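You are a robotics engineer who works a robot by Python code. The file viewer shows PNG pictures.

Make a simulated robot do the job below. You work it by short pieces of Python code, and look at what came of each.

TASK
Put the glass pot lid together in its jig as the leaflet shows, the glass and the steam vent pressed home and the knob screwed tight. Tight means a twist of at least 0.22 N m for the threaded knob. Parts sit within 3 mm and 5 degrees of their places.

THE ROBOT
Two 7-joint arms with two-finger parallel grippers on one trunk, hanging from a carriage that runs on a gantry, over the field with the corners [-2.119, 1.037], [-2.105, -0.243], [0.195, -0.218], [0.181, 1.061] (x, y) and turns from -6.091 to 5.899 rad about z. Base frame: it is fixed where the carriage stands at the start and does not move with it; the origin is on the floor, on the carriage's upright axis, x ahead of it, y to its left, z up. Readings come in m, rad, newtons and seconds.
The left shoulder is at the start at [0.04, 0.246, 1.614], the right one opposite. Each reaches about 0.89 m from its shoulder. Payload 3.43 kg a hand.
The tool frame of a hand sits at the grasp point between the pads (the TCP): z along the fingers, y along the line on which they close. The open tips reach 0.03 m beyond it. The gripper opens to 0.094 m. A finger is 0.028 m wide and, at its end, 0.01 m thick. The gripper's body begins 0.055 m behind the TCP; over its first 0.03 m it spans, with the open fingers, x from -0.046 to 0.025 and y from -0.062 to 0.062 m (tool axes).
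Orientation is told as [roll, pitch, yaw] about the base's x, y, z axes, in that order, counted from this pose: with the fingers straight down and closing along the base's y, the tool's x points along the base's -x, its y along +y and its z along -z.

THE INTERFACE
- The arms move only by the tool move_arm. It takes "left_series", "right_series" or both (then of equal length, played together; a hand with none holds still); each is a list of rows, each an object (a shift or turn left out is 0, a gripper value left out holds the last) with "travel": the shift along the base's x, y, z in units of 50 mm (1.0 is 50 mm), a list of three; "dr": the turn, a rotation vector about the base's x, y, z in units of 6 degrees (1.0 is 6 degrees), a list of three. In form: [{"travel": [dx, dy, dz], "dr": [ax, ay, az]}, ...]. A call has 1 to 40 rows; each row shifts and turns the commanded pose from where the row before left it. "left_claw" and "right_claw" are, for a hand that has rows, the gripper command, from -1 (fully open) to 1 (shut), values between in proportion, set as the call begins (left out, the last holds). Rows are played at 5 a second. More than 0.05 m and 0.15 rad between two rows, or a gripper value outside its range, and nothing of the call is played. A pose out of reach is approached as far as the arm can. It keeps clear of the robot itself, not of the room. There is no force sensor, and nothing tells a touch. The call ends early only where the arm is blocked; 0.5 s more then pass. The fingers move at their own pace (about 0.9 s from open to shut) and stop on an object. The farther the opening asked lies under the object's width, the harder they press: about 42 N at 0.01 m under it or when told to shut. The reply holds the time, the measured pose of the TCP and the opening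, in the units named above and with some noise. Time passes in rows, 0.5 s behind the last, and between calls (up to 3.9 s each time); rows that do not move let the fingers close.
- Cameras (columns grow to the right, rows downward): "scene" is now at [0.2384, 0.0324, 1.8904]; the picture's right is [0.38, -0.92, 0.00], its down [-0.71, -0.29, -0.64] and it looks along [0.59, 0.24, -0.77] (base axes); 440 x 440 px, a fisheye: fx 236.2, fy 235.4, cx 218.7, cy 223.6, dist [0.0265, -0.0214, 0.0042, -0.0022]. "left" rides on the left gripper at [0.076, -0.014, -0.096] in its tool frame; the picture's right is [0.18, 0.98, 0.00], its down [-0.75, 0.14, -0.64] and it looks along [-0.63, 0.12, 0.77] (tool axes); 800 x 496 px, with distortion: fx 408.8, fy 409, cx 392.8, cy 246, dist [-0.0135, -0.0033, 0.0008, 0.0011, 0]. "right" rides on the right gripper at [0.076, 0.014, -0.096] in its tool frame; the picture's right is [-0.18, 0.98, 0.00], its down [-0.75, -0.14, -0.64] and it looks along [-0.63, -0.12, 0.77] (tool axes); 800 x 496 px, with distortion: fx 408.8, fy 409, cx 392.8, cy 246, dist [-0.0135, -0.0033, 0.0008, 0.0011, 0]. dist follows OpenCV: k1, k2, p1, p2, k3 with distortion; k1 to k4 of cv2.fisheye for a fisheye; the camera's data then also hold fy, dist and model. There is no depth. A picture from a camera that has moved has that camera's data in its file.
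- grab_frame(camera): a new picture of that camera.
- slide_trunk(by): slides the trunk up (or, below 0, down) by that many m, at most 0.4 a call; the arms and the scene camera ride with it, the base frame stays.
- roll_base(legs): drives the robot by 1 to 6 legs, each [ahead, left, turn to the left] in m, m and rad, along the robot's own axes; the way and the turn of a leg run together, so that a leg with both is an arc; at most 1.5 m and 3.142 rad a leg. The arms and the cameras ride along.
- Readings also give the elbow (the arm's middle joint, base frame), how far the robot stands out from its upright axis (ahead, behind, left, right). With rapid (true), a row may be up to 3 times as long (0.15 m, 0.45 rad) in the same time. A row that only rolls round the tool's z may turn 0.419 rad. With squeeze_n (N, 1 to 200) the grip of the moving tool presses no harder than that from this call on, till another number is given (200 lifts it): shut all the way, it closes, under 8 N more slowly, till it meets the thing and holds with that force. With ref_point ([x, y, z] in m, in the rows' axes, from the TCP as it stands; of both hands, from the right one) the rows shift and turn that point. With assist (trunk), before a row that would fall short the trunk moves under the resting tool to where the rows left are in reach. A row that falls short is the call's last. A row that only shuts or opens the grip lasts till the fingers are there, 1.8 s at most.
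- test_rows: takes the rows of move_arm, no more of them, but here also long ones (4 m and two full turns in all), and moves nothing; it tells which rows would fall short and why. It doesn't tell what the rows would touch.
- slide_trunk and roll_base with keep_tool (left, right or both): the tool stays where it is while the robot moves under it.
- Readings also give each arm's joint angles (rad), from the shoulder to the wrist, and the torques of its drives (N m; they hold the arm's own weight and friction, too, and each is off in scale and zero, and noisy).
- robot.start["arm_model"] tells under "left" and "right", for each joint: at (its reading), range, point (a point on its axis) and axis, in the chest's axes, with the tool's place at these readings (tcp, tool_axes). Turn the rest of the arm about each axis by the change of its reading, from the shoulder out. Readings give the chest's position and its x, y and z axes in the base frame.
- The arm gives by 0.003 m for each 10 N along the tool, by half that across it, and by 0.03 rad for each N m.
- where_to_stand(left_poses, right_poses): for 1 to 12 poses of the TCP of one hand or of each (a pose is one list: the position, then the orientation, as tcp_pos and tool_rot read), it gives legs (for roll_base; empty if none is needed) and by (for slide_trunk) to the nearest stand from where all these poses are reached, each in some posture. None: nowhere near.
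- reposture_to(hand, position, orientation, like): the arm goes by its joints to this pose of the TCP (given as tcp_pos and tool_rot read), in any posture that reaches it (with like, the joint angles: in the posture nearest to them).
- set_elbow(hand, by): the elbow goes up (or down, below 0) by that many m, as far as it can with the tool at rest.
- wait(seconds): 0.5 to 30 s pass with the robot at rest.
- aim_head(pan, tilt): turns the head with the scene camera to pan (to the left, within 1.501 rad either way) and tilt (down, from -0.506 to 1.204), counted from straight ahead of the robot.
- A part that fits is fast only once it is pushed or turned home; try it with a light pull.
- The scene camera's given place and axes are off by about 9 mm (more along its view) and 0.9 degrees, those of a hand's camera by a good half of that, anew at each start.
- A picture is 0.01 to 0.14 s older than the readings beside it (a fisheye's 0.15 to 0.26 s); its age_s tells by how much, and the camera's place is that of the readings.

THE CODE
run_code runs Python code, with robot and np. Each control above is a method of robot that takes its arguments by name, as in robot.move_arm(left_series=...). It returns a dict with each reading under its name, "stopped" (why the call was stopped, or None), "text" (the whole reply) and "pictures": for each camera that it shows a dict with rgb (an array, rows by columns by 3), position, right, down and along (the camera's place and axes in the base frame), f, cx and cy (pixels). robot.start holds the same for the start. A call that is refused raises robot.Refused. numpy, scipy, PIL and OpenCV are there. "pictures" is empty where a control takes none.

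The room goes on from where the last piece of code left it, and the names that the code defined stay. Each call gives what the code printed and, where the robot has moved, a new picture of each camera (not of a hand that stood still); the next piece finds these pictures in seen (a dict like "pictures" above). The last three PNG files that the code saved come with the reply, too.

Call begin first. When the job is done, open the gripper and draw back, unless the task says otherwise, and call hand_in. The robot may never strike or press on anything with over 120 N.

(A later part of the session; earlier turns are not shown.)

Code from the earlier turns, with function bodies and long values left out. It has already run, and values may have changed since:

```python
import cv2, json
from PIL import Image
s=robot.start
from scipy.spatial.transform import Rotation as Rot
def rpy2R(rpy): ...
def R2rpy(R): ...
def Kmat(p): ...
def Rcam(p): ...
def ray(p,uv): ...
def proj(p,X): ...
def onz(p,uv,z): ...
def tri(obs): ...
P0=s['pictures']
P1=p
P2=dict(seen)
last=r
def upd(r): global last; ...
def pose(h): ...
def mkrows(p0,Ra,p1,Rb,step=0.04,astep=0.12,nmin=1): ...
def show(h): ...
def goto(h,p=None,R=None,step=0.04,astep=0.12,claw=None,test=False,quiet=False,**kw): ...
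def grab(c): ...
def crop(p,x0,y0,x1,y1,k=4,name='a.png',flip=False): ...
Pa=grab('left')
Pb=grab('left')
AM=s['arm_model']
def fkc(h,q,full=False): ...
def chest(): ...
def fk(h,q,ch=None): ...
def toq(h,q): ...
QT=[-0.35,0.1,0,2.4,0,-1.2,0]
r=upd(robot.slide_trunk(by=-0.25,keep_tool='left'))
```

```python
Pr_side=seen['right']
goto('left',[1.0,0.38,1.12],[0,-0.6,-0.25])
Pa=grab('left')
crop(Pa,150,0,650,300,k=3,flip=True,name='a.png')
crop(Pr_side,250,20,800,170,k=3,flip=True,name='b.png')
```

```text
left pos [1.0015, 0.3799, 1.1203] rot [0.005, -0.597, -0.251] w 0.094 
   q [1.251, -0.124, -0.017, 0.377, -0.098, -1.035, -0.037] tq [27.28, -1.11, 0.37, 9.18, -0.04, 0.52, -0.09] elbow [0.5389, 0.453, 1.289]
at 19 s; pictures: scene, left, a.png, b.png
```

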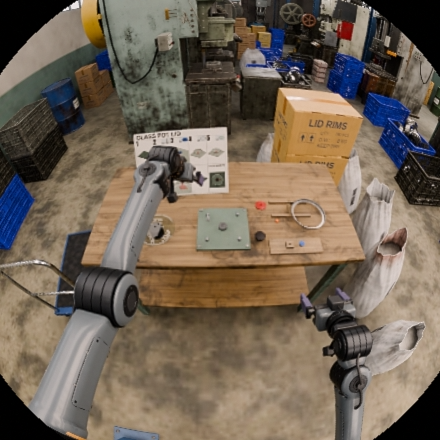

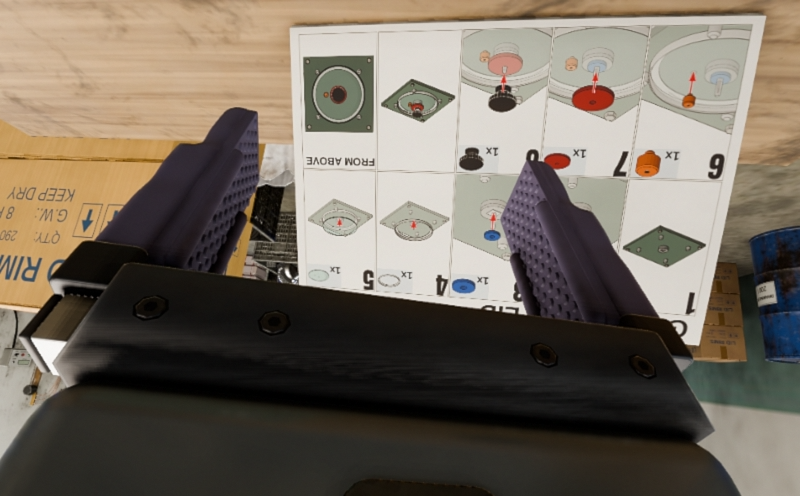

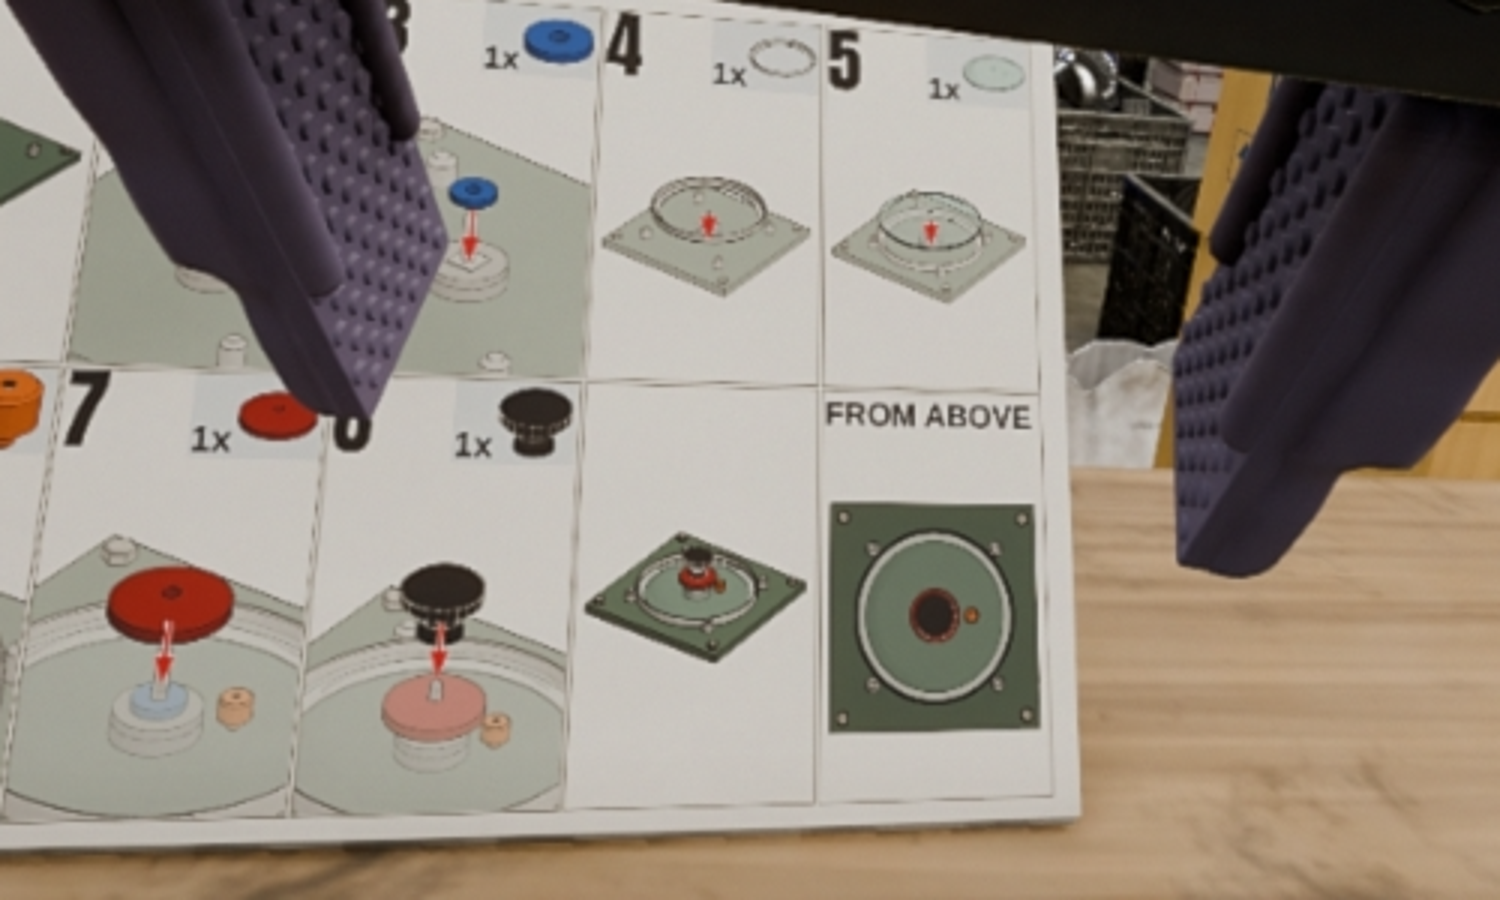

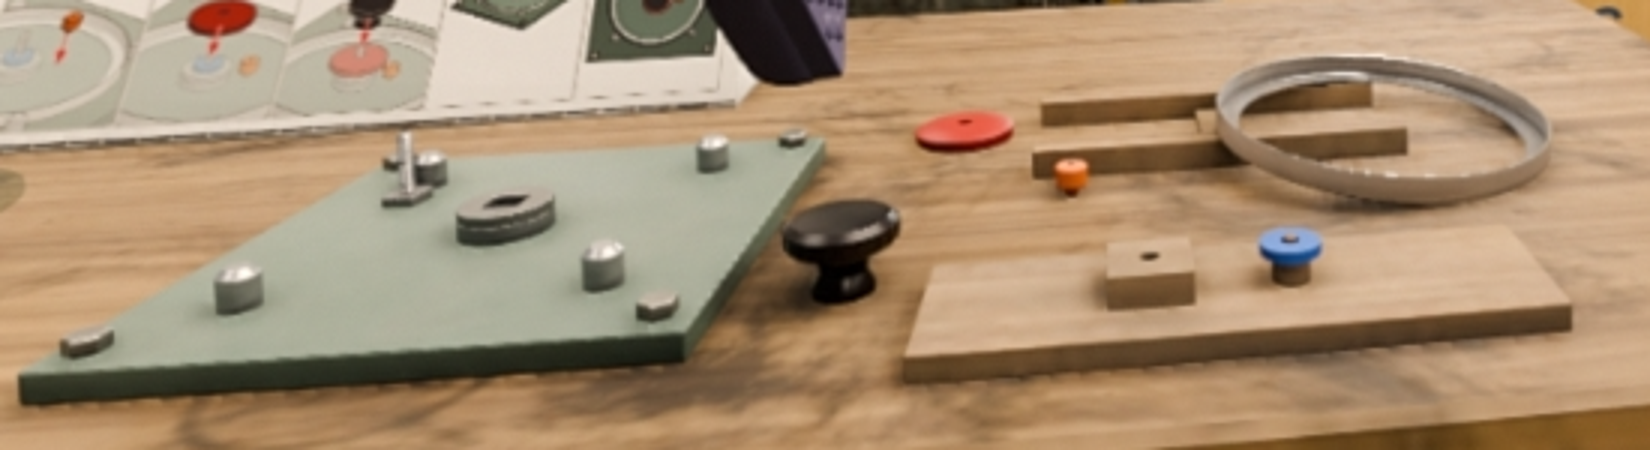

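```python
from scipy.optimize import least_squares
crop(Pa,280,10,480,260,k=6,flip=True,name='a.png')
LIM={h:np.array(AM[h]['range']) for h in AM}
def ik(h,p,R,q0=None,ch=None,wq=0.002,margin=0.08):
    R=np.array(R); R=rpy2R(R) if R.ndim==1 else R
    lo,hi=LIM[h][:,0]+margin,LIM[h][:,1]-margin
    q0=np.clip(np.array(last[h+'_joint angles'] if q0 is None else q0,float),lo+1e-3,hi-1e-3)
    def f(q):
        pp,RR=fk(h,q,ch); return np.r_[pp-p,0.2*Rot.from_matrix(RR@R.T).as_rotvec(),wq*(q-q0)]
    o=least_squares(f,q0,bounds=(lo,hi)); return o.x,np.linalg.norm(o.fun[:6])
def mkch(x,y,hd,z): return np.array([x,y,z]),Rot.from_euler('z',hd).as_matrix()
def base_to(x,y,hd,**kw):
    bx,by,bh=last['robot x, y, heading']
    dth=hd-bh
    d=Rot.from_euler('z',-bh).as_matrix()[:2,:2]@np.array([x-bx,y-by])
    legs=[]
    if np.linalg.norm(d)>0.003: legs.append([float(d[0]),float(d[1]),0])
    if abs(dth)>0.01: legs.append([0,0,float(dth)])
    r=upd(robot.roll_base(legs=legs,**kw)); print(r['robot x, y, heading'],r['chest position'],[l for l in r['text'].split('\n') if ':' not in l or 'reach' in l or 'cut' in l]); return r
goto('left',[0.72,0.48,1.12],[0,-0.6,0])
base_to(0.185,0.15,-1.05)
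show('left')
for p in ([1.02,0.23,0.87],[1.02,0.23,1.1],[0.9,0.23,1.05]):
  for yaw in (-1.57,0,1.57):
    print(p,yaw,ik('left',p,[0,0,yaw],q0=[0.8,0.8,0,1,0,-1.5,0]))
```

```text
left pos [0.7217, 0.4799, 1.12] rot [-0.007, -0.601, 0.004] w 0.094 
   q [0.286, -0.023, -0.017, 2.068, -0.106, -1.754, 0.113] tq [14.75, -0.41, -0.15, 6.6, 0.0, 0.41, -0.06] elbow [0.3376, 0.4876, 1.0466]
[0.1861, 0.1461, -1.055] [0.1885, 0.1472, 1.3613] []
left pos [0.6564, -0.2216, 1.1196] rot [-0.006, -0.598, -1.057] w 0.094 
   q [0.288, -0.021, -0.017, 2.066, -0.106, -1.756, 0.115] tq [14.15, -0.84, 0.22, 6.93, 0.0, 0.56, -0.13] elbow [0.476, 0.1209, 1.0433]
[1.02, 0.23, 0.87] -1.57 (array([ 0.4381,  0.8898,  0.5857,  0.3889, -0.9609, -1.1271, -0.5767]), np.float64(3.5531854316680125e-05))
[1.02, 0.23, 0.87] 0 (array([ 0.3979,  0.582 ,  0.9264,  0.7981,  0.0662, -1.4898, -0.0542]), np.float64(2.5909191306086246e-05))
[1.02, 0.23, 0.87] 1.57 (array([ 0.5665,  0.6006,  0.9026,  0.6286,  0.7065, -1.3758,  0.9002]), np.float64(2.3940298332309195e-05))
[1.02, 0.23, 1.1] -1.57 (array([ 0.4459,  0.6452,  0.901 ,  1.2727, -0.0037, -1.9271, -1.5614]), np.float64(0.032103362033682144))
[1.02, 0.23, 1.1] 0 (array([ 0.4453,  0.6456,  0.8997,  1.2727,  0.0008, -1.9271,  0.0052]), np.float64(0.03210315214026515))
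[1.02, 0.23, 1.1] 1.57 (array([ 0.4447,  0.646 ,  0.8983,  1.2727,  0.0055, -1.9271,  1.5717]), np.float64(0.03210362184122872))
[0.9, 0.23, 1.05] -1.57 (array([ 0.1458,  0.2475,  1.0318,  1.8494, -0.0013, -1.9271, -1.5617]), np.float64(0.048913488501136075))
[0.9, 0.23, 1.05] 0 (array([ 0.1453,  0.2478,  1.0312,  1.8494,  0.0009, -1.9271,  0.0068]), np.float64(0.048913433422091104))
[0.9, 0.23, 1.05] 1.57 (array([ 0.1448,  0.2481,  1.0306,  1.8494,  0.003 , -1.9271,  1.5753]), np.float64(0.04891356265274953))
at 25 s; pictures: scene, right, left, a.png
```

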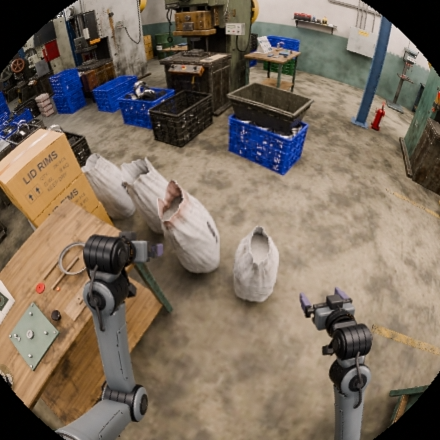

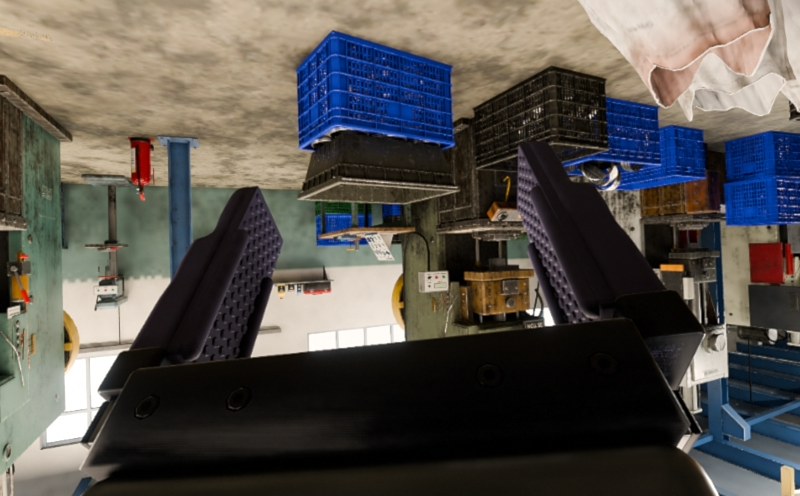

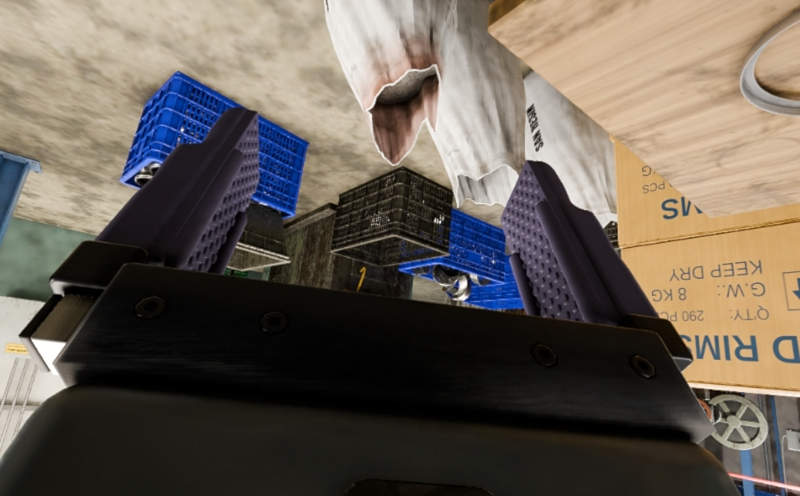

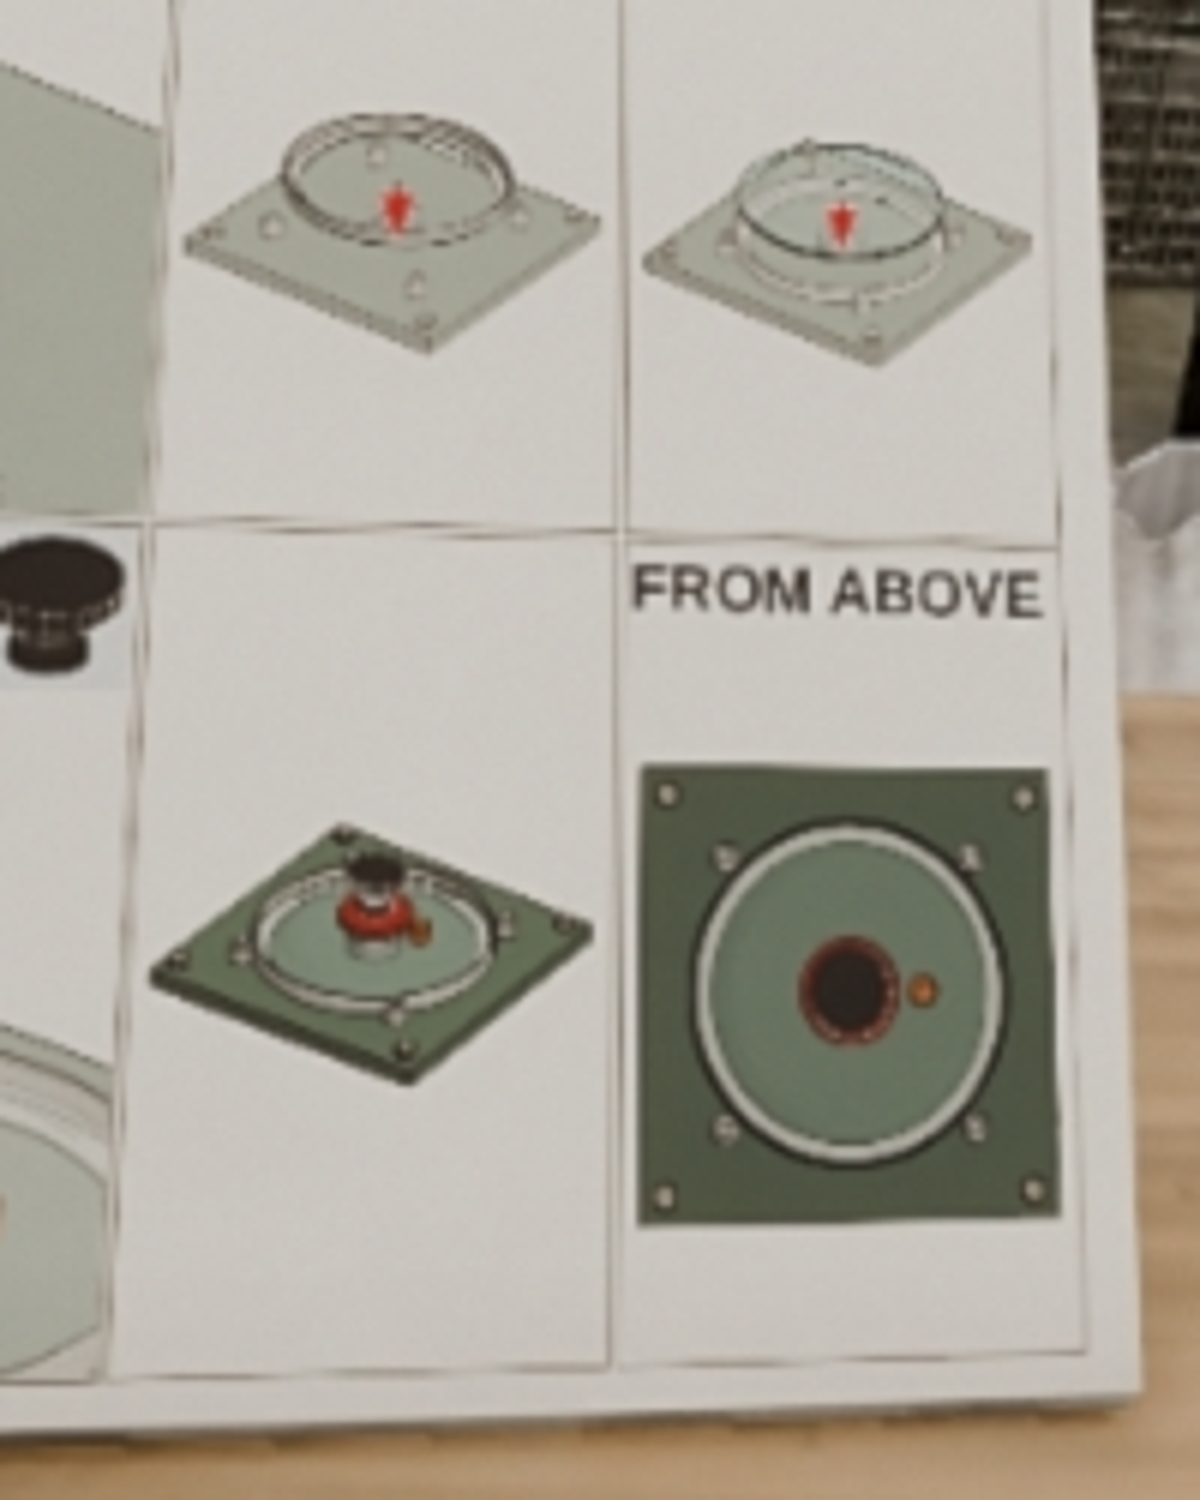

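```python
upd(robot.aim_head(pan=1.15,tilt=0.8))
goto('left',[0.80,0.05,1.08],[0,-0.4,-0.4])
goto('left',[0.93,0.22,1.02],[0,0,0])
```

```text
left pos [0.6822, -0.1701, 1.1141] rot [-0.015, -0.56, -0.929] w 0.094 
   q [0.251, -0.134, 0.223, 2.142, -0.449, -1.824, 0.29] tq [13.72, 0.21, -1.68, 6.24, -0.02, 0.55, -0.05] elbow [0.4436, 0.1127, 1.0449]
left pos [0.682, -0.1701, 1.1139] rot [-0.016, -0.559, -0.931] w 0.094 
   q [0.251, -0.134, 0.222, 2.14, -0.449, -1.824, 0.29] tq [13.98, 0.51, -1.65, 6.23, 0.15, 0.39, -0.07] elbow [0.4436, 0.1127, 1.0449]
at 28 s; pictures: scene, left
```

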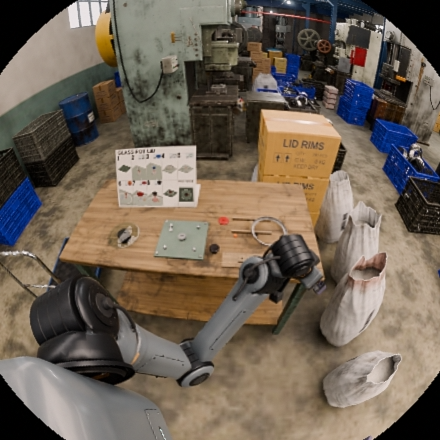

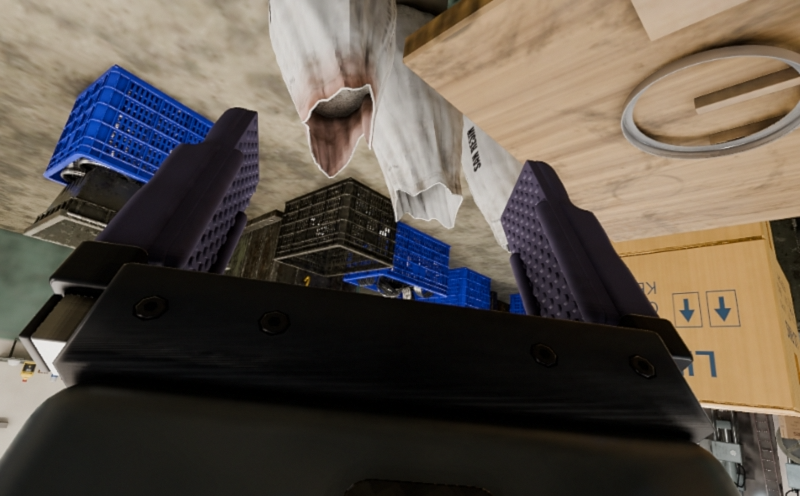

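```python
print(last['text'])
goto('left',[0.80,0.05,1.08],[0,-0.4,-0.4],test=True)
for p,R in (([0.85,0.1,1.06],[0,-0.4,-0.3]),([0.93,0.22,1.02],[0,0,0]),([0.95,0.22,1.05],[0,-0.3,0])):
    print(ik('left',p,R,q0=[0.45,0.6,0.9,1.2,0,-1.6,0]))
```

```text
time: 28.0
left_tcp_pos: [0.682, -0.1701, 1.1139]
left_tool_rot: [-0.016, -0.559, -0.931]
left_grip_width: 0.094
left_joint angles: [0.251, -0.134, 0.222, 2.14, -0.449, -1.824, 0.29]
left_joint torques: [13.98, 0.51, -1.65, 6.23, 0.15, 0.39, -0.07]
left_elbow: [0.4436, 0.1127, 1.0449]
left hand out of reach, approached as far as the arm can: row 1 (row 1: the arm would meet the robot's body; short by 0.04 m and 0.087 rad)
right_tcp_pos: [0.1714, -0.356, 1.0461]
right_tool_rot: [-0.145, -0.843, -0.917]
right_grip_width: 0.0941
right_joint angles: [-0.349, 0.113, -0.03, 2.4, 0.07, -1.201, -0.042]
right_joint torques: [2.92, 1.75, 0.74, 9.88, 0.02, 0.72, -0.06]
right_elbow: [-0.0855, 0.0437, 1.0347]
left joints allow a turn about the tool's z of: [0.0, -3.142]
trunk travel left (down, up): [-0.514, 0.267]
robot x, y, heading: [0.1861, 0.1461, -1.055]
stands out: [0.552, 0.117, 0.339, 0.338]
chest position: [0.1884, 0.1472, 1.3616]
chest axes: [[0.4914, -0.8709, 0.0], [0.8709, 0.4914, 0.0], [0.0, 0.0, 1.0]]
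head pan, tilt: [1.152, 0.801]
left hand would fall short: row 1, 2, 3, 4, 5, 6, 7 (row 1: the arm would meet the robot's body; short by 0.036 m and 0.087 rad; another posture of the arm reaches the last pose; with assist the robot looks for a place from which the rows are in reach)
(array([ 0.0954,  0.089 ,  0.7509,  2.1285, -0.0037, -1.859 ,  0.0053]), np.float64(2.196127920833439e-05))
(array([ 0.2072,  0.3308,  0.996 ,  1.6513,  0.0002, -1.9271,  0.0262]), np.float64(0.027253616464228917))
(array([ 0.189 ,  0.327 ,  0.9858,  1.7808,  0.0212, -1.8567,  0.02  ]), np.float64(1.6151863869423832e-05))
at 28 s; pictures: scene
```

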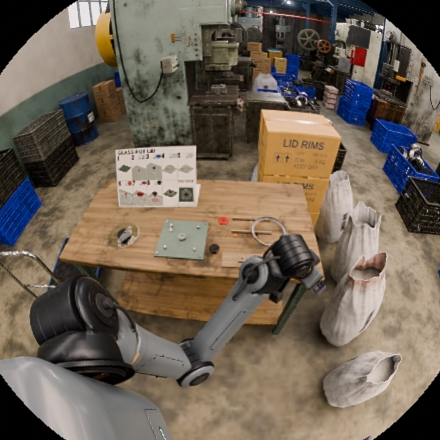

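```python
upd(robot.slide_trunk(by=0.06))
def repo(h,p,R,q0=None):
    R=np.array(R); R=rpy2R(R) if R.ndim==1 else R
    q,e=ik(h,p,R,q0=q0); print('ik',q,e)
    if e>0.003: print('not reachable'); return None
    r=upd(robot.reposture_to(hand=h,position=list(map(float,p)),orientation=R2rpy(R).tolist(),like=q.tolist())); show(h); return r
repo('left',[0.93,0.22,1.06],[0,-0.25,0],q0=[0.2,0.35,1.0,1.7,0,-1.8,0])
def warn(r):
    for l in r['text'].split('\n'):
        if 'reach' in l or 'short' in l or 'blocked' in l: print('!!',l)
def upd(r):
    global last
    last=r
    if r['stopped']: print('STOPPED',r['stopped'])
    warn(r)
    return r
goto('left',[0.95,0.22,1.0],[0,0,0])
```

```text
ik [ 0.1429  0.2514  1.0028  1.7613  0.0153 -1.7997  0.0215] 3.0456135063008663e-06
Traceback (most recent call last):
  File "code13", line 8, in <module>
    repo('left',[0.93,0.22,1.06],[0,-0.25,0],q0=[0.2,0.35,1.0,1.7,0,-1.8,0])
    ~~~~^^^^^^^^^^^^^^^^^^^^^^^^^^^^^^^^^^^^^^^^^^^^^^^^^^^^^^^^^^^^^^^^^^^^
  File "code13", line 7, in repo
    r=upd(robot.reposture_to(hand=h,position=list(map(float,p)),orientation=R2rpy(R).tolist(),like=q.tolist())); show(h); return r
          ~~~~~~~~~~~~~~~~~~^^^^^^^^^^^^^^^^^^^^^^^^^^^^^^^^^^^^^^^^^^^^^^^^^^^^^^^^^^^^^^^^^^^^^^^^^^^^^^^^^^
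Refused: it found no way there; nothing moved
at 29 s; pictures: scene, right, left
```

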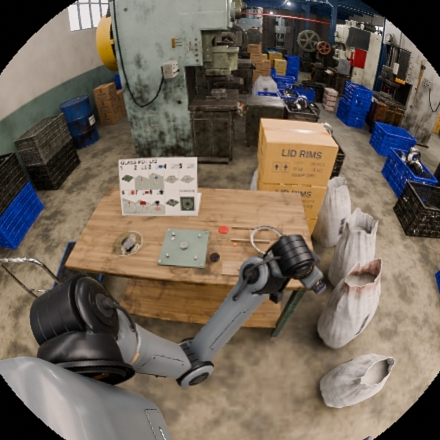

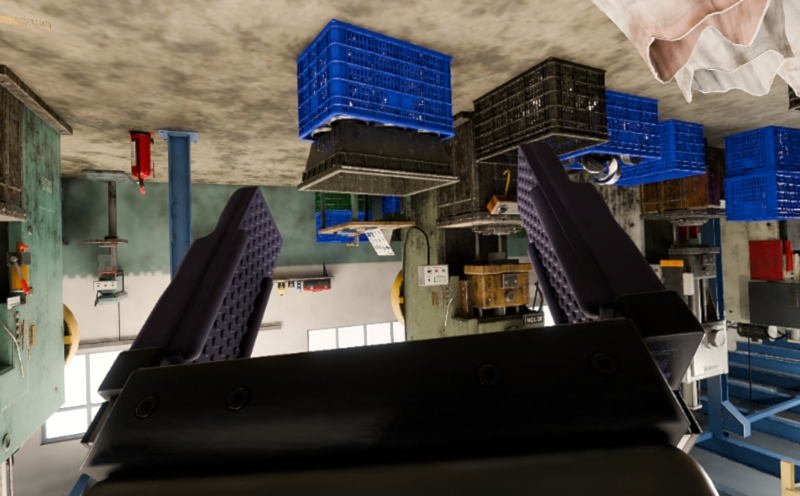

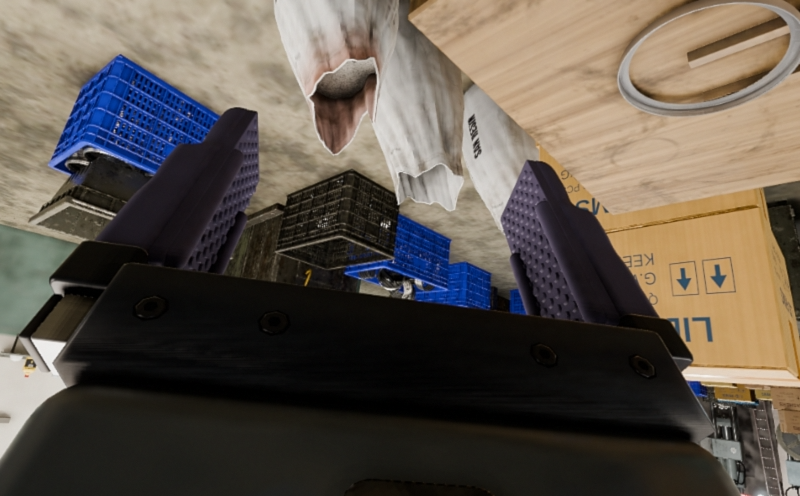

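```python
def warn(r):
    for l in r['text'].split('\n'):
        if 'reach' in l or 'short' in l or 'blocked' in l: print('!!',l)
def upd(r):
    global last
    last=r
    if r['stopped']: print('STOPPED',r['stopped'])
    warn(r)
    return r
show('left')
goto('left',[0.75,-0.22,1.12],[0,-0.55,-0.93])
upd(robot.set_elbow(hand='left',by=0.03)); show('left')
goto('left',[0.93,0.0,1.1],[0,-0.4,-0.4],test=True)
```

```text
left pos [0.682, -0.1696, 1.1729] rot [-0.014, -0.561, -0.932] w 0.094 
   q [0.251, -0.129, 0.218, 2.14, -0.442, -1.824, 0.288] tq [13.98, -0.42, -1.14, 6.79, 0.15, 0.38, -0.13] elbow [0.4451, 0.115, 1.1015]
left pos [0.7499, -0.221, 1.1196] rot [0.0, -0.549, -0.924] w 0.094 
   q [0.353, 0.019, 0.197, 1.798, -0.417, -1.6, 0.342] tq [16.02, 2.26, -0.13, 7.76, 0.13, 0.51, -0.04] elbow [0.5047, 0.1124, 1.1141]
left pos [0.7498, -0.2206, 1.1198] rot [0.0, -0.553, -0.922] w 0.094 
   q [0.51, -0.037, 0.415, 1.665, -1.4, -1.655, 1.094] tq [18.39, 1.63, -1.09, 6.45, 0.57, 0.13, -0.13] elbow [0.5127, 0.068, 1.1426]
every row is in reach
at 32 s; pictures: scene, left
```

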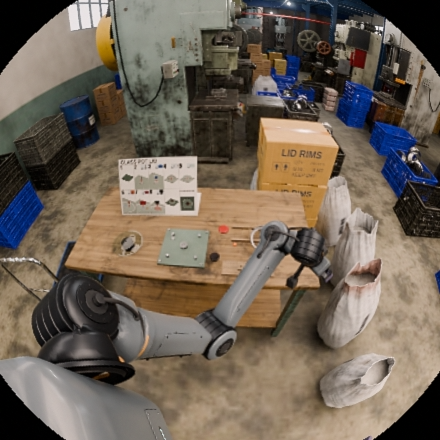

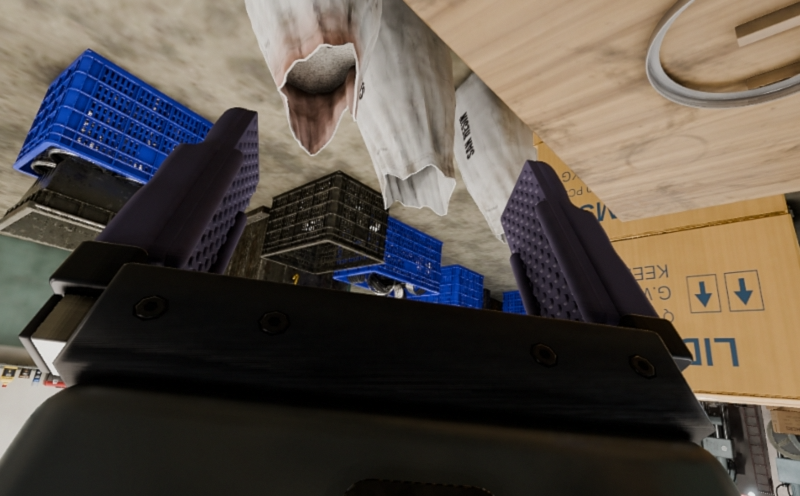

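```python
goto('left',[0.93,0.0,1.1],[0,-0.4,-0.4])
try: repo('left',[0.93,0.22,1.06],[0,-0.25,0],q0=[0.2,0.35,1.0,1.7,0,-1.8,0])
except robot.Refused as e: print(e)
```

```text
left pos [0.9309, 0.0013, 1.1013] rot [-0.001, -0.394, -0.401] w 0.094 
   q [0.49, 0.175, 0.871, 1.607, -1.061, -1.763, 0.77] tq [14.94, 8.84, -2.17, 7.25, 0.26, 0.3, -0.05] elbow [0.5814, 0.1219, 1.1415]
ik [ 0.1428  0.2514  1.0033  1.7608  0.0153 -1.799   0.0212] 3.0415595500940357e-06
it found no way there; nothing moved
at 34 s; pictures: scene, left
```

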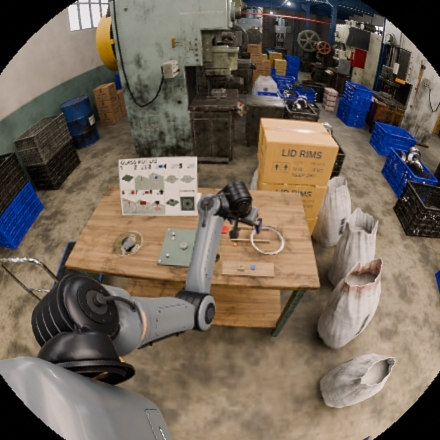

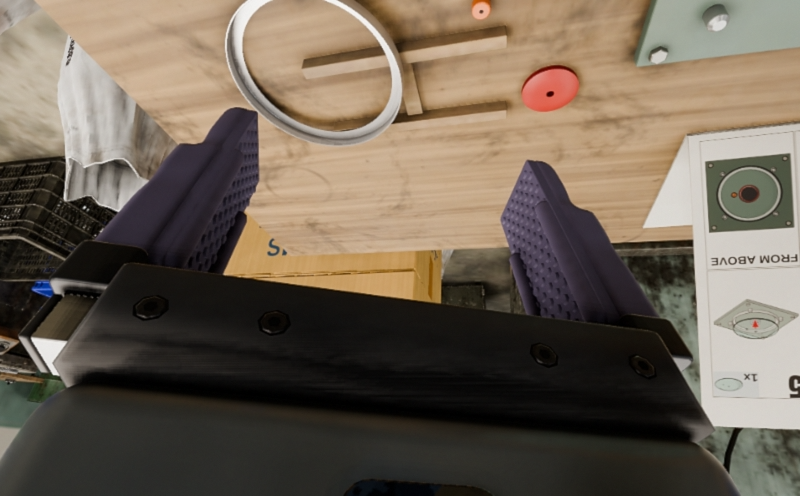

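```python
V=[]
def snap(tag='',h='left',wait=0.0):
    if wait: upd(robot.wait(seconds=wait))
    p=grab(h); p['tcp']=pose(h); p['tag']=tag; p['q']=np.array(last[h+'_joint angles']); V.append(p); return p
snap('rim0')
goto('left',[0.95,0.22,1.02],[0,-0.1,0]); snap('jig0')
goto('left',[0.97,0.22,0.97],[0,0,0]); snap('jig1')
```

```text
left pos [0.9485, 0.2186, 1.0188] rot [-0.002, -0.106, -0.004] w 0.094 
   q [0.374, 0.332, 1.265, 1.419, -0.958, -1.857, 0.695] tq [9.53, 15.05, -2.01, 7.18, -0.06, 0.1, -0.05] elbow [0.6003, 0.1988, 1.136]
left pos [0.9692, 0.221, 0.9697] rot [0.004, 0.005, 0.003] w 0.094 
   q [0.325, 0.476, 1.152, 1.11, -0.862, -1.73, 0.719] tq [9.45, 16.14, -0.44, 7.95, -0.08, 0.03, -0.12] elbow [0.629, 0.2314, 1.1523]
at 36 s; pictures: scene, left
```

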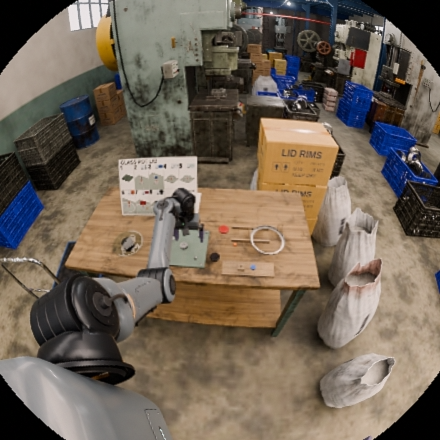

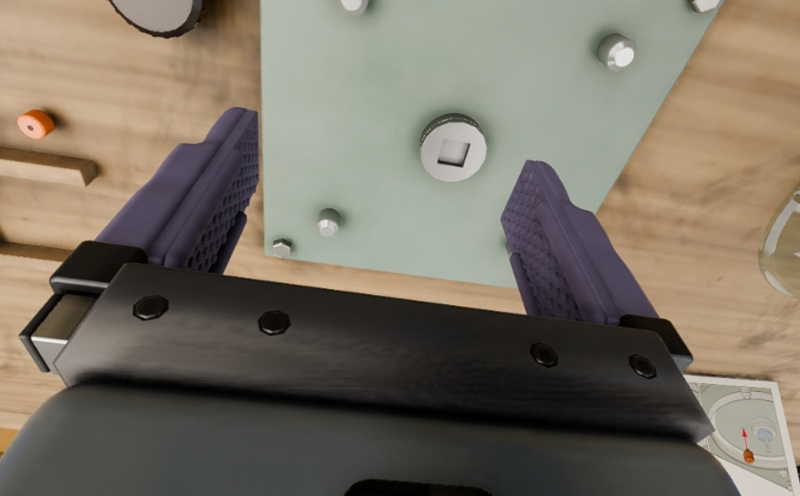

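```python
def viewat(C,yaw,z=0.98,off=0.06,pitch=0,roll=0,tag='',lat=0):
    d=np.array([np.cos(yaw),np.sin(yaw)]); l=np.array([-d[1],d[0]])
    xy=np.array(C[:2])-off*d+lat*l
    goto('left',[xy[0],xy[1],z],[roll,pitch,yaw],quiet=True,astep=0.14)
    return snap(tag,wait=0.5)
C=[1.015,0.235]
viewat(C,0,z=1.0,off=0.09,tag='j')
viewat(C,0.7,z=0.98,off=0.06,tag='j')
viewat(C,1.5,z=0.98,off=0.06,tag='j')
viewat([0.98,0.235],2.2,z=0.98,off=0.03,tag='j')
viewat([0.99,0.235],1.2,z=0.97,off=0.0,pitch=0.2,tag='j')
viewat(C,-0.7,z=0.98,off=0.06,tag='j')
viewat(C,-1.5,z=0.98,off=0.06,tag='j')
viewat([0.98,0.235],-2.2,z=0.98,off=0.03,tag='j')
viewat(C,-1.2,z=0.98,off=0.12,pitch=-0.3,tag='j')
viewat(C,0,z=0.97,off=0.14,pitch=-0.4,tag='j')
show('left')
def sheet(ims,name='a.png',cols=2,k=1):
    ims=[cv2.resize(i,None,fx=k,fy=k,interpolation=cv2.INTER_AREA if k<1 else cv2.INTER_CUBIC) for i in ims]
    while len(ims)%cols: ims.append(np.zeros_like(ims[0]))
    Image.fromarray(np.vstack([np.hstack(ims[i:i+cols]) for i in range(0,len(ims),cols)])).save(name)
sheet([v['rgb'][:340] for v in V[3:]],cols=2)
```

```text
left pos [0.8743, 0.2337, 0.9688] rot [0.011, -0.399, -0.008] w 0.094 
   q [-0.061, 0.044, 1.127, 1.834, -0.627, -1.417, 0.578] tq [4.87, 9.83, 1.27, 7.92, 0.15, 0.26, -0.14] elbow [0.4555, 0.2618, 1.0847]
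at 59 s; pictures: scene, left, a.png
```

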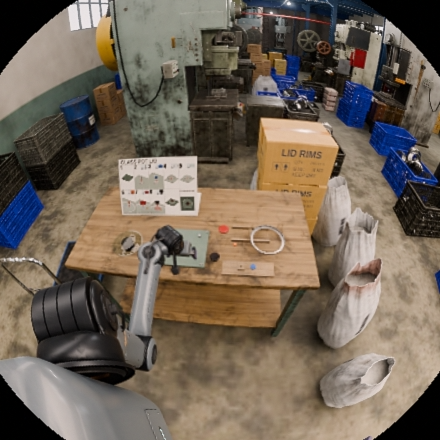

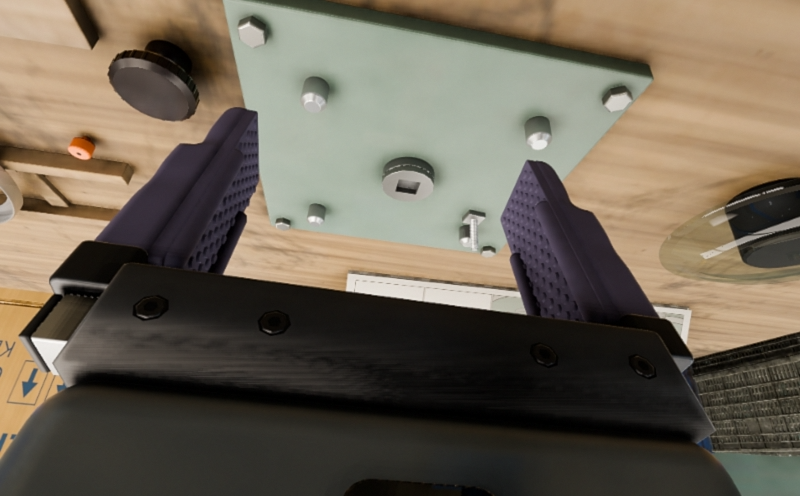

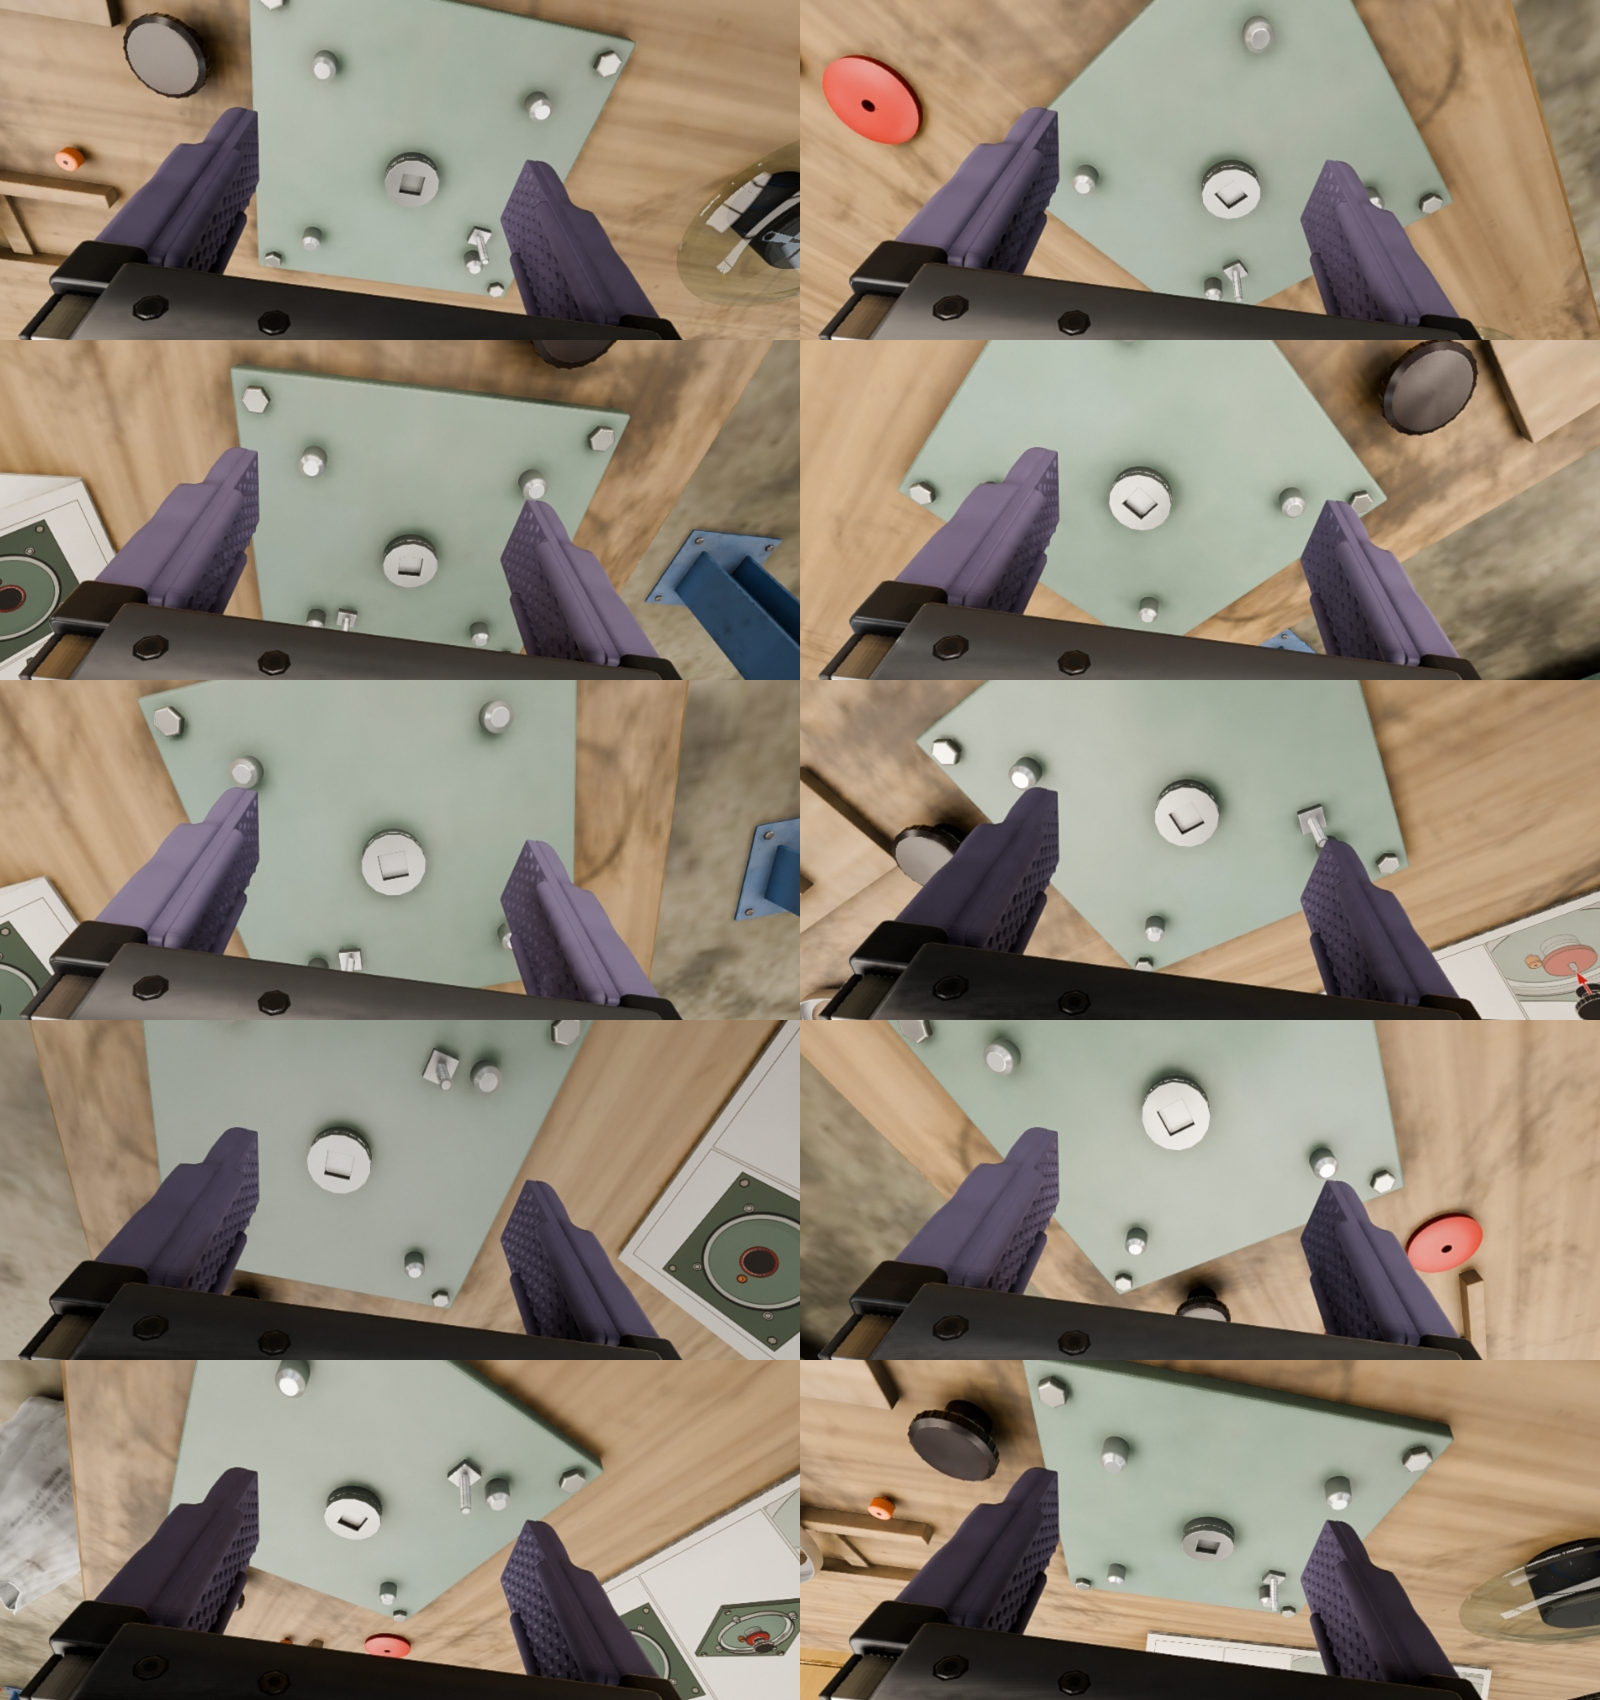

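```python
O={3:dict(pNR=(324,69),pNL=(541,111),pFR=(311,240),pFL=(474,266),bNL=(608,64),bFR=(272,260),bFL=(496,290),c=(412,184),cNL=(634,42),cFR=(259,266),cFL=(504,298)),
4:dict(pNR=(457,35),pFR=(285,184),pFL=(413,294),bNL=(631,204),c=(431,193),cNL=(652,200)),
5:dict(pFR=(312,125),pNR=(534,149),pNL=(480,297),bFR=(256,60),bNR=(602,100),c=(410,225),cFR=(232,29),cNR=(630,76)),
6:dict(bFR=(122,155),bNR=(562,162),pNR=(494,167),pNL=(347,275),c=(340,163),cFR=(100,153),cNR=(586,159)),
7:dict(bFR=(167,41),pFR=(244,93),pNR=(497,37),c=(393,185),cFR=(139,18)),
8:dict(bNR=(145,72),bFL=(588,184),pNR=(220,99),pFR=(355,252),c=(386,138),cNR=(117,61),cFL=(608,188)),
9:dict(pFL=(486,61),pFR=(414,249),bFR=(440,279),c=(339,143)),
10:dict(pNL=(200,39),pNR=(336,226),pFR=(527,147),bNR=(323,263),bFR=(584,162),c=(375,96)),
11:dict(pNL=(289,27),pFL=(497,142),pFR=(388,239),bFL=(572,122),bFR=(399,256),c=(352,159)),
12:dict(pNR=(314,101),pNL=(539,142),pFR=(316,219),bNR=(252,33),bNL=(617,101),bFR=(282,224),c=(408,186))}
for v in V[3:8]:
    t,R=v['tcp']; print(R.T@(v['position']-t), R.T@v['along'],R.T@v['right'])
def cor(p,he,dv=None):
    q=dict(p); Rc=Rcam(p); pos=p['position']+Rc@he[:3]; Rn=Rc@Rot.from_rotvec(he[3:6]).as_matrix()
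    if dv is not None: pos=pos+dv[:3]; Rn=Rot.from_rotvec(dv[3:]).as_matrix()@Rn
    q['position']=pos; q['right'],q['down'],q['along']=Rn.T; return q
names=sorted({n for o in O.values() for n in o})
X0=np.array([tri([(V[i],o[n]) for i,o in O.items() if n in o])[0] for n in names])
ids=list(O)
def res(x,sp=0.0004,sr=0.0015):
    he=x[:6]; X=x[6:6+3*len(names)].reshape(-1,3); dv=x[6+3*len(names):].reshape(-1,6); out=[]
    for k,i in enumerate(ids):
        q=cor(V[i],he,dv[k]); ns=list(O[i]); out.append(((proj(q,X[[names.index(n) for n in ns]])-np.array([O[i][n] for n in ns]))/0.8).ravel())
    out+= [(dv[:,:3]/sp).ravel(),(dv[:,3:]/sr).ravel(),he[:3]/0.005,he[3:]/0.01]
    return np.concatenate(out)
o=least_squares(res,np.r_[np.zeros(6),X0.ravel(),np.zeros(6*len(ids))],x_scale=0.001)
HE=o.x[:6]; X=o.x[6:6+3*len(names)].reshape(-1,3)
print('HE',HE,'rms',np.sqrt(np.mean(o.fun**2))); print(np.sqrt(np.diag(np.linalg.inv(o.jac.T@o.jac)))[:9])
JP=dict(zip(names,X))
for n in names: print(n,JP[n])
print(o.x[6+3*len(names):].reshape(-1,6)*1000)
```

```text
[ 0.0764 -0.0129 -0.0942] [-0.6316  0.1185  0.7662] [ 0.1838  0.983  -0.0005]
[ 0.0749 -0.014  -0.0972] [-0.6324  0.1182  0.7655] [0.1855 0.9826 0.0014]
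[ 0.0754 -0.0147 -0.0964] [-0.6301  0.1172  0.7677] [0.1849 0.9827 0.0016]
[ 0.0793 -0.0148 -0.0951] [-0.6305  0.1177  0.7673] [ 0.1825  0.9832 -0.001 ]
[ 0.0773 -0.0143 -0.0973] [-0.6307  0.118   0.767 ] [ 0.1822  0.9832 -0.0015]
HE [ 0.0215 -0.0561  0.1399 -0.2088 -0.2027  0.0126] rms 19.49637453787588
[0.0006 0.0007 0.0014 0.0018 0.0043 0.004  0.0006 0.0006 0.0011]
bFL [1.0459 0.2901 0.8446]
bFR [1.0269 0.2061 0.867 ]
bNL [0.9554 0.3006 0.8346]
bNR [0.9457 0.2067 0.838 ]
c [0.9941 0.2475 0.8456]
cFL [1.0368 0.2939 0.8568]
cFR [1.0237 0.1951 0.8787]
cNL [0.9508 0.3069 0.8288]
cNR [0.9415 0.2027 0.8344]
pFL [1.029  0.2797 0.8515]
pFR [1.0201 0.2163 0.8567]
pNL [0.9652 0.2827 0.8435]
pNR [0.9612 0.2196 0.842 ]
[[  5.2082   2.7007  -2.0369  -6.8245   5.2433   9.8363]
 [ -3.3844   1.753    1.5574  -6.3825   1.7146  22.1602]
 [ -8.1346  15.9209   7.1148 -52.2812 -33.5009  77.8186]
 [  6.1097 -13.6668 -27.1854  70.5413  91.9965 -96.2779]
 [  5.601   -1.5402  15.7481 -16.0451 -14.4769  29.7117]
 [ -2.2607  -3.8537   1.1274   8.5066 -13.771  -13.3858]
 [ -6.4141  -4.433    6.4118 -14.7337   3.1786 -17.8152]
 [  5.7538   4.2911   3.984   11.3125 -50.3901 -27.1165]
 [ -4.5587  -3.1272  -0.881    6.2786   4.4788  -9.7748]
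 [  2.0797   1.9552  -5.84   -13.0478   8.2736  22.1884]]
at 59 s; pictures: none, as the robot has not moved
```

```python
for n in names:
    X_,e=tri([(V[i],o[n]) for i,o in O.items() if n in o]); print(n,X_,[(i,onz(V[i],o[n],0.86)[:2].round(3).tolist()) for i,o in O.items() if n in o])
for i in range(6):
    g=robot.grab_frame(camera='left'); p=g['pictures']['left']; print(p['position'],p['along'],p['right'])
for i in range(4):
    upd(robot.wait(seconds=0.5)); print(last['left_tcp_pos'],last['left_tool_rot'],last['left_joint angles'],last['chest position'])
print(g['text'])
```

```text
bFL [1.0782 0.3526 0.8575] [(3, [1.074, 0.35]), (8, [1.075, 0.354]), (11, [1.078, 0.353])]
bFR [1.0642 0.1905 0.8958] [(3, [1.076, 0.168]), (5, [1.083, 0.166]), (6, [1.085, 0.347]), (7, [1.082, 0.163]), (9, [1.077, 0.175]), (10, [1.083, 0.173]), (11, [1.078, 0.173]), (12, [1.075, 0.166])]
bNL [0.8957 0.3484 0.8594] [(3, [0.893, 0.349]), (4, [0.897, 0.347]), (12, [0.896, 0.347])]
bNR [0.8975 0.1659 0.8541] [(5, [0.901, 0.165]), (6, [0.905, 0.164]), (8, [0.895, 0.17]), (10, [0.9, 0.172]), (12, [0.897, 0.165])]
c [0.9898 0.2594 0.8601] [(3, [0.989, 0.26]), (4, [0.99, 0.26]), (5, [0.991, 0.26]), (6, [0.994, 0.259]), (7, [0.99, 0.256]), (8, [0.988, 0.26]), (9, [0.986, 0.262]), (10, [0.989, 0.263]), (11, [0.99, 0.255]), (12, [0.995, 0.258])]
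cFL [1.0943 0.3667 0.848 ] [(3, [1.082, 0.36]), (8, [1.084, 0.364])]
cFR [1.043  0.1701 0.9711] [(3, [1.084, 0.158]), (5, [1.094, 0.153]), (6, [1.094, 0.355]), (7, [1.091, 0.152])]
cNL [0.8828 0.3651 0.847 ] [(3, [0.88, 0.357]), (4, [0.885, 0.353])]
cNR [0.8838 0.1533 0.8451] [(5, [0.892, 0.151]), (6, [0.897, 0.153]), (8, [0.884, 0.162])]
pFL [1.0507 0.3226 0.8634] [(3, [1.052, 0.324]), (4, [1.055, 0.325]), (9, [1.05, 0.325]), (11, [1.055, 0.318])]
pFR [1.0532 0.1961 0.8609] [(3, [1.05, 0.196]), (4, [1.055, 0.198]), (5, [1.055, 0.198]), (7, [1.055, 0.193]), (8, [1.051, 0.198]), (9, [1.05, 0.197]), (10, [1.055, 0.198]), (11, [1.056, 0.19]), (12, [1.059, 0.195])]
pNL [0.9274 0.3218 0.8631] [(3, [0.926, 0.324]), (5, [0.927, 0.323]), (6, [0.93, 0.323]), (10, [0.925, 0.325]), (11, [0.925, 0.316]), (12, [0.934, 0.324])]
pNR [0.927  0.195  0.8607] [(3, [0.926, 0.196]), (4, [0.928, 0.195]), (5, [0.928, 0.197]), (6, [0.93, 0.195]), (7, [0.926, 0.192]), (8, [0.924, 0.194]), (10, [0.926, 0.197]), (12, [0.932, 0.193])]
[0.7654 0.2196 1.0284] [ 0.8802  0.1191 -0.4596] [-0.166   0.9841 -0.0631]
[0.7654 0.2196 1.0284] [ 0.8802  0.1191 -0.4596] [-0.166   0.9841 -0.0631]
[0.7654 0.2196 1.0284] [ 0.8802  0.1191 -0.4596] [-0.166   0.9841 -0.0631]
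[0.7654 0.2196 1.0284] [ 0.8802  0.1191 -0.4596] [-0.166   0.9841 -0.0631]
[0.7654 0.2196 1.0284] [ 0.8802  0.1191 -0.4596] [-0.166   0.9841 -0.0631]
[0.7654 0.2196 1.0284] [ 0.8802  0.1191 -0.4596] [-0.166   0.9841 -0.0631]
[0.8743, 0.2337, 0.9688] [0.011, -0.399, -0.01] [-0.061, 0.044, 1.127, 1.834, -0.627, -1.417, 0.578] [0.1877, 0.1459, 1.4203]
[0.8743, 0.2337, 0.9688] [0.011, -0.399, -0.01] [-0.061, 0.044, 1.127, 1.834, -0.627, -1.417, 0.578] [0.1877, 0.1459, 1.4203]
[0.8743, 0.2338, 0.9688] [0.012, -0.399, -0.01] [-0.061, 0.044, 1.127, 1.834, -0.627, -1.417, 0.578] [0.1877, 0.1459, 1.4203]
[0.8743, 0.2338, 0.9688] [0.011, -0.399, -0.01] [-0.061, 0.044, 1.127, 1.834, -0.627, -1.417, 0.578] [0.1877, 0.1459, 1.4203]
taken
at 61 s; pictures: scene
```

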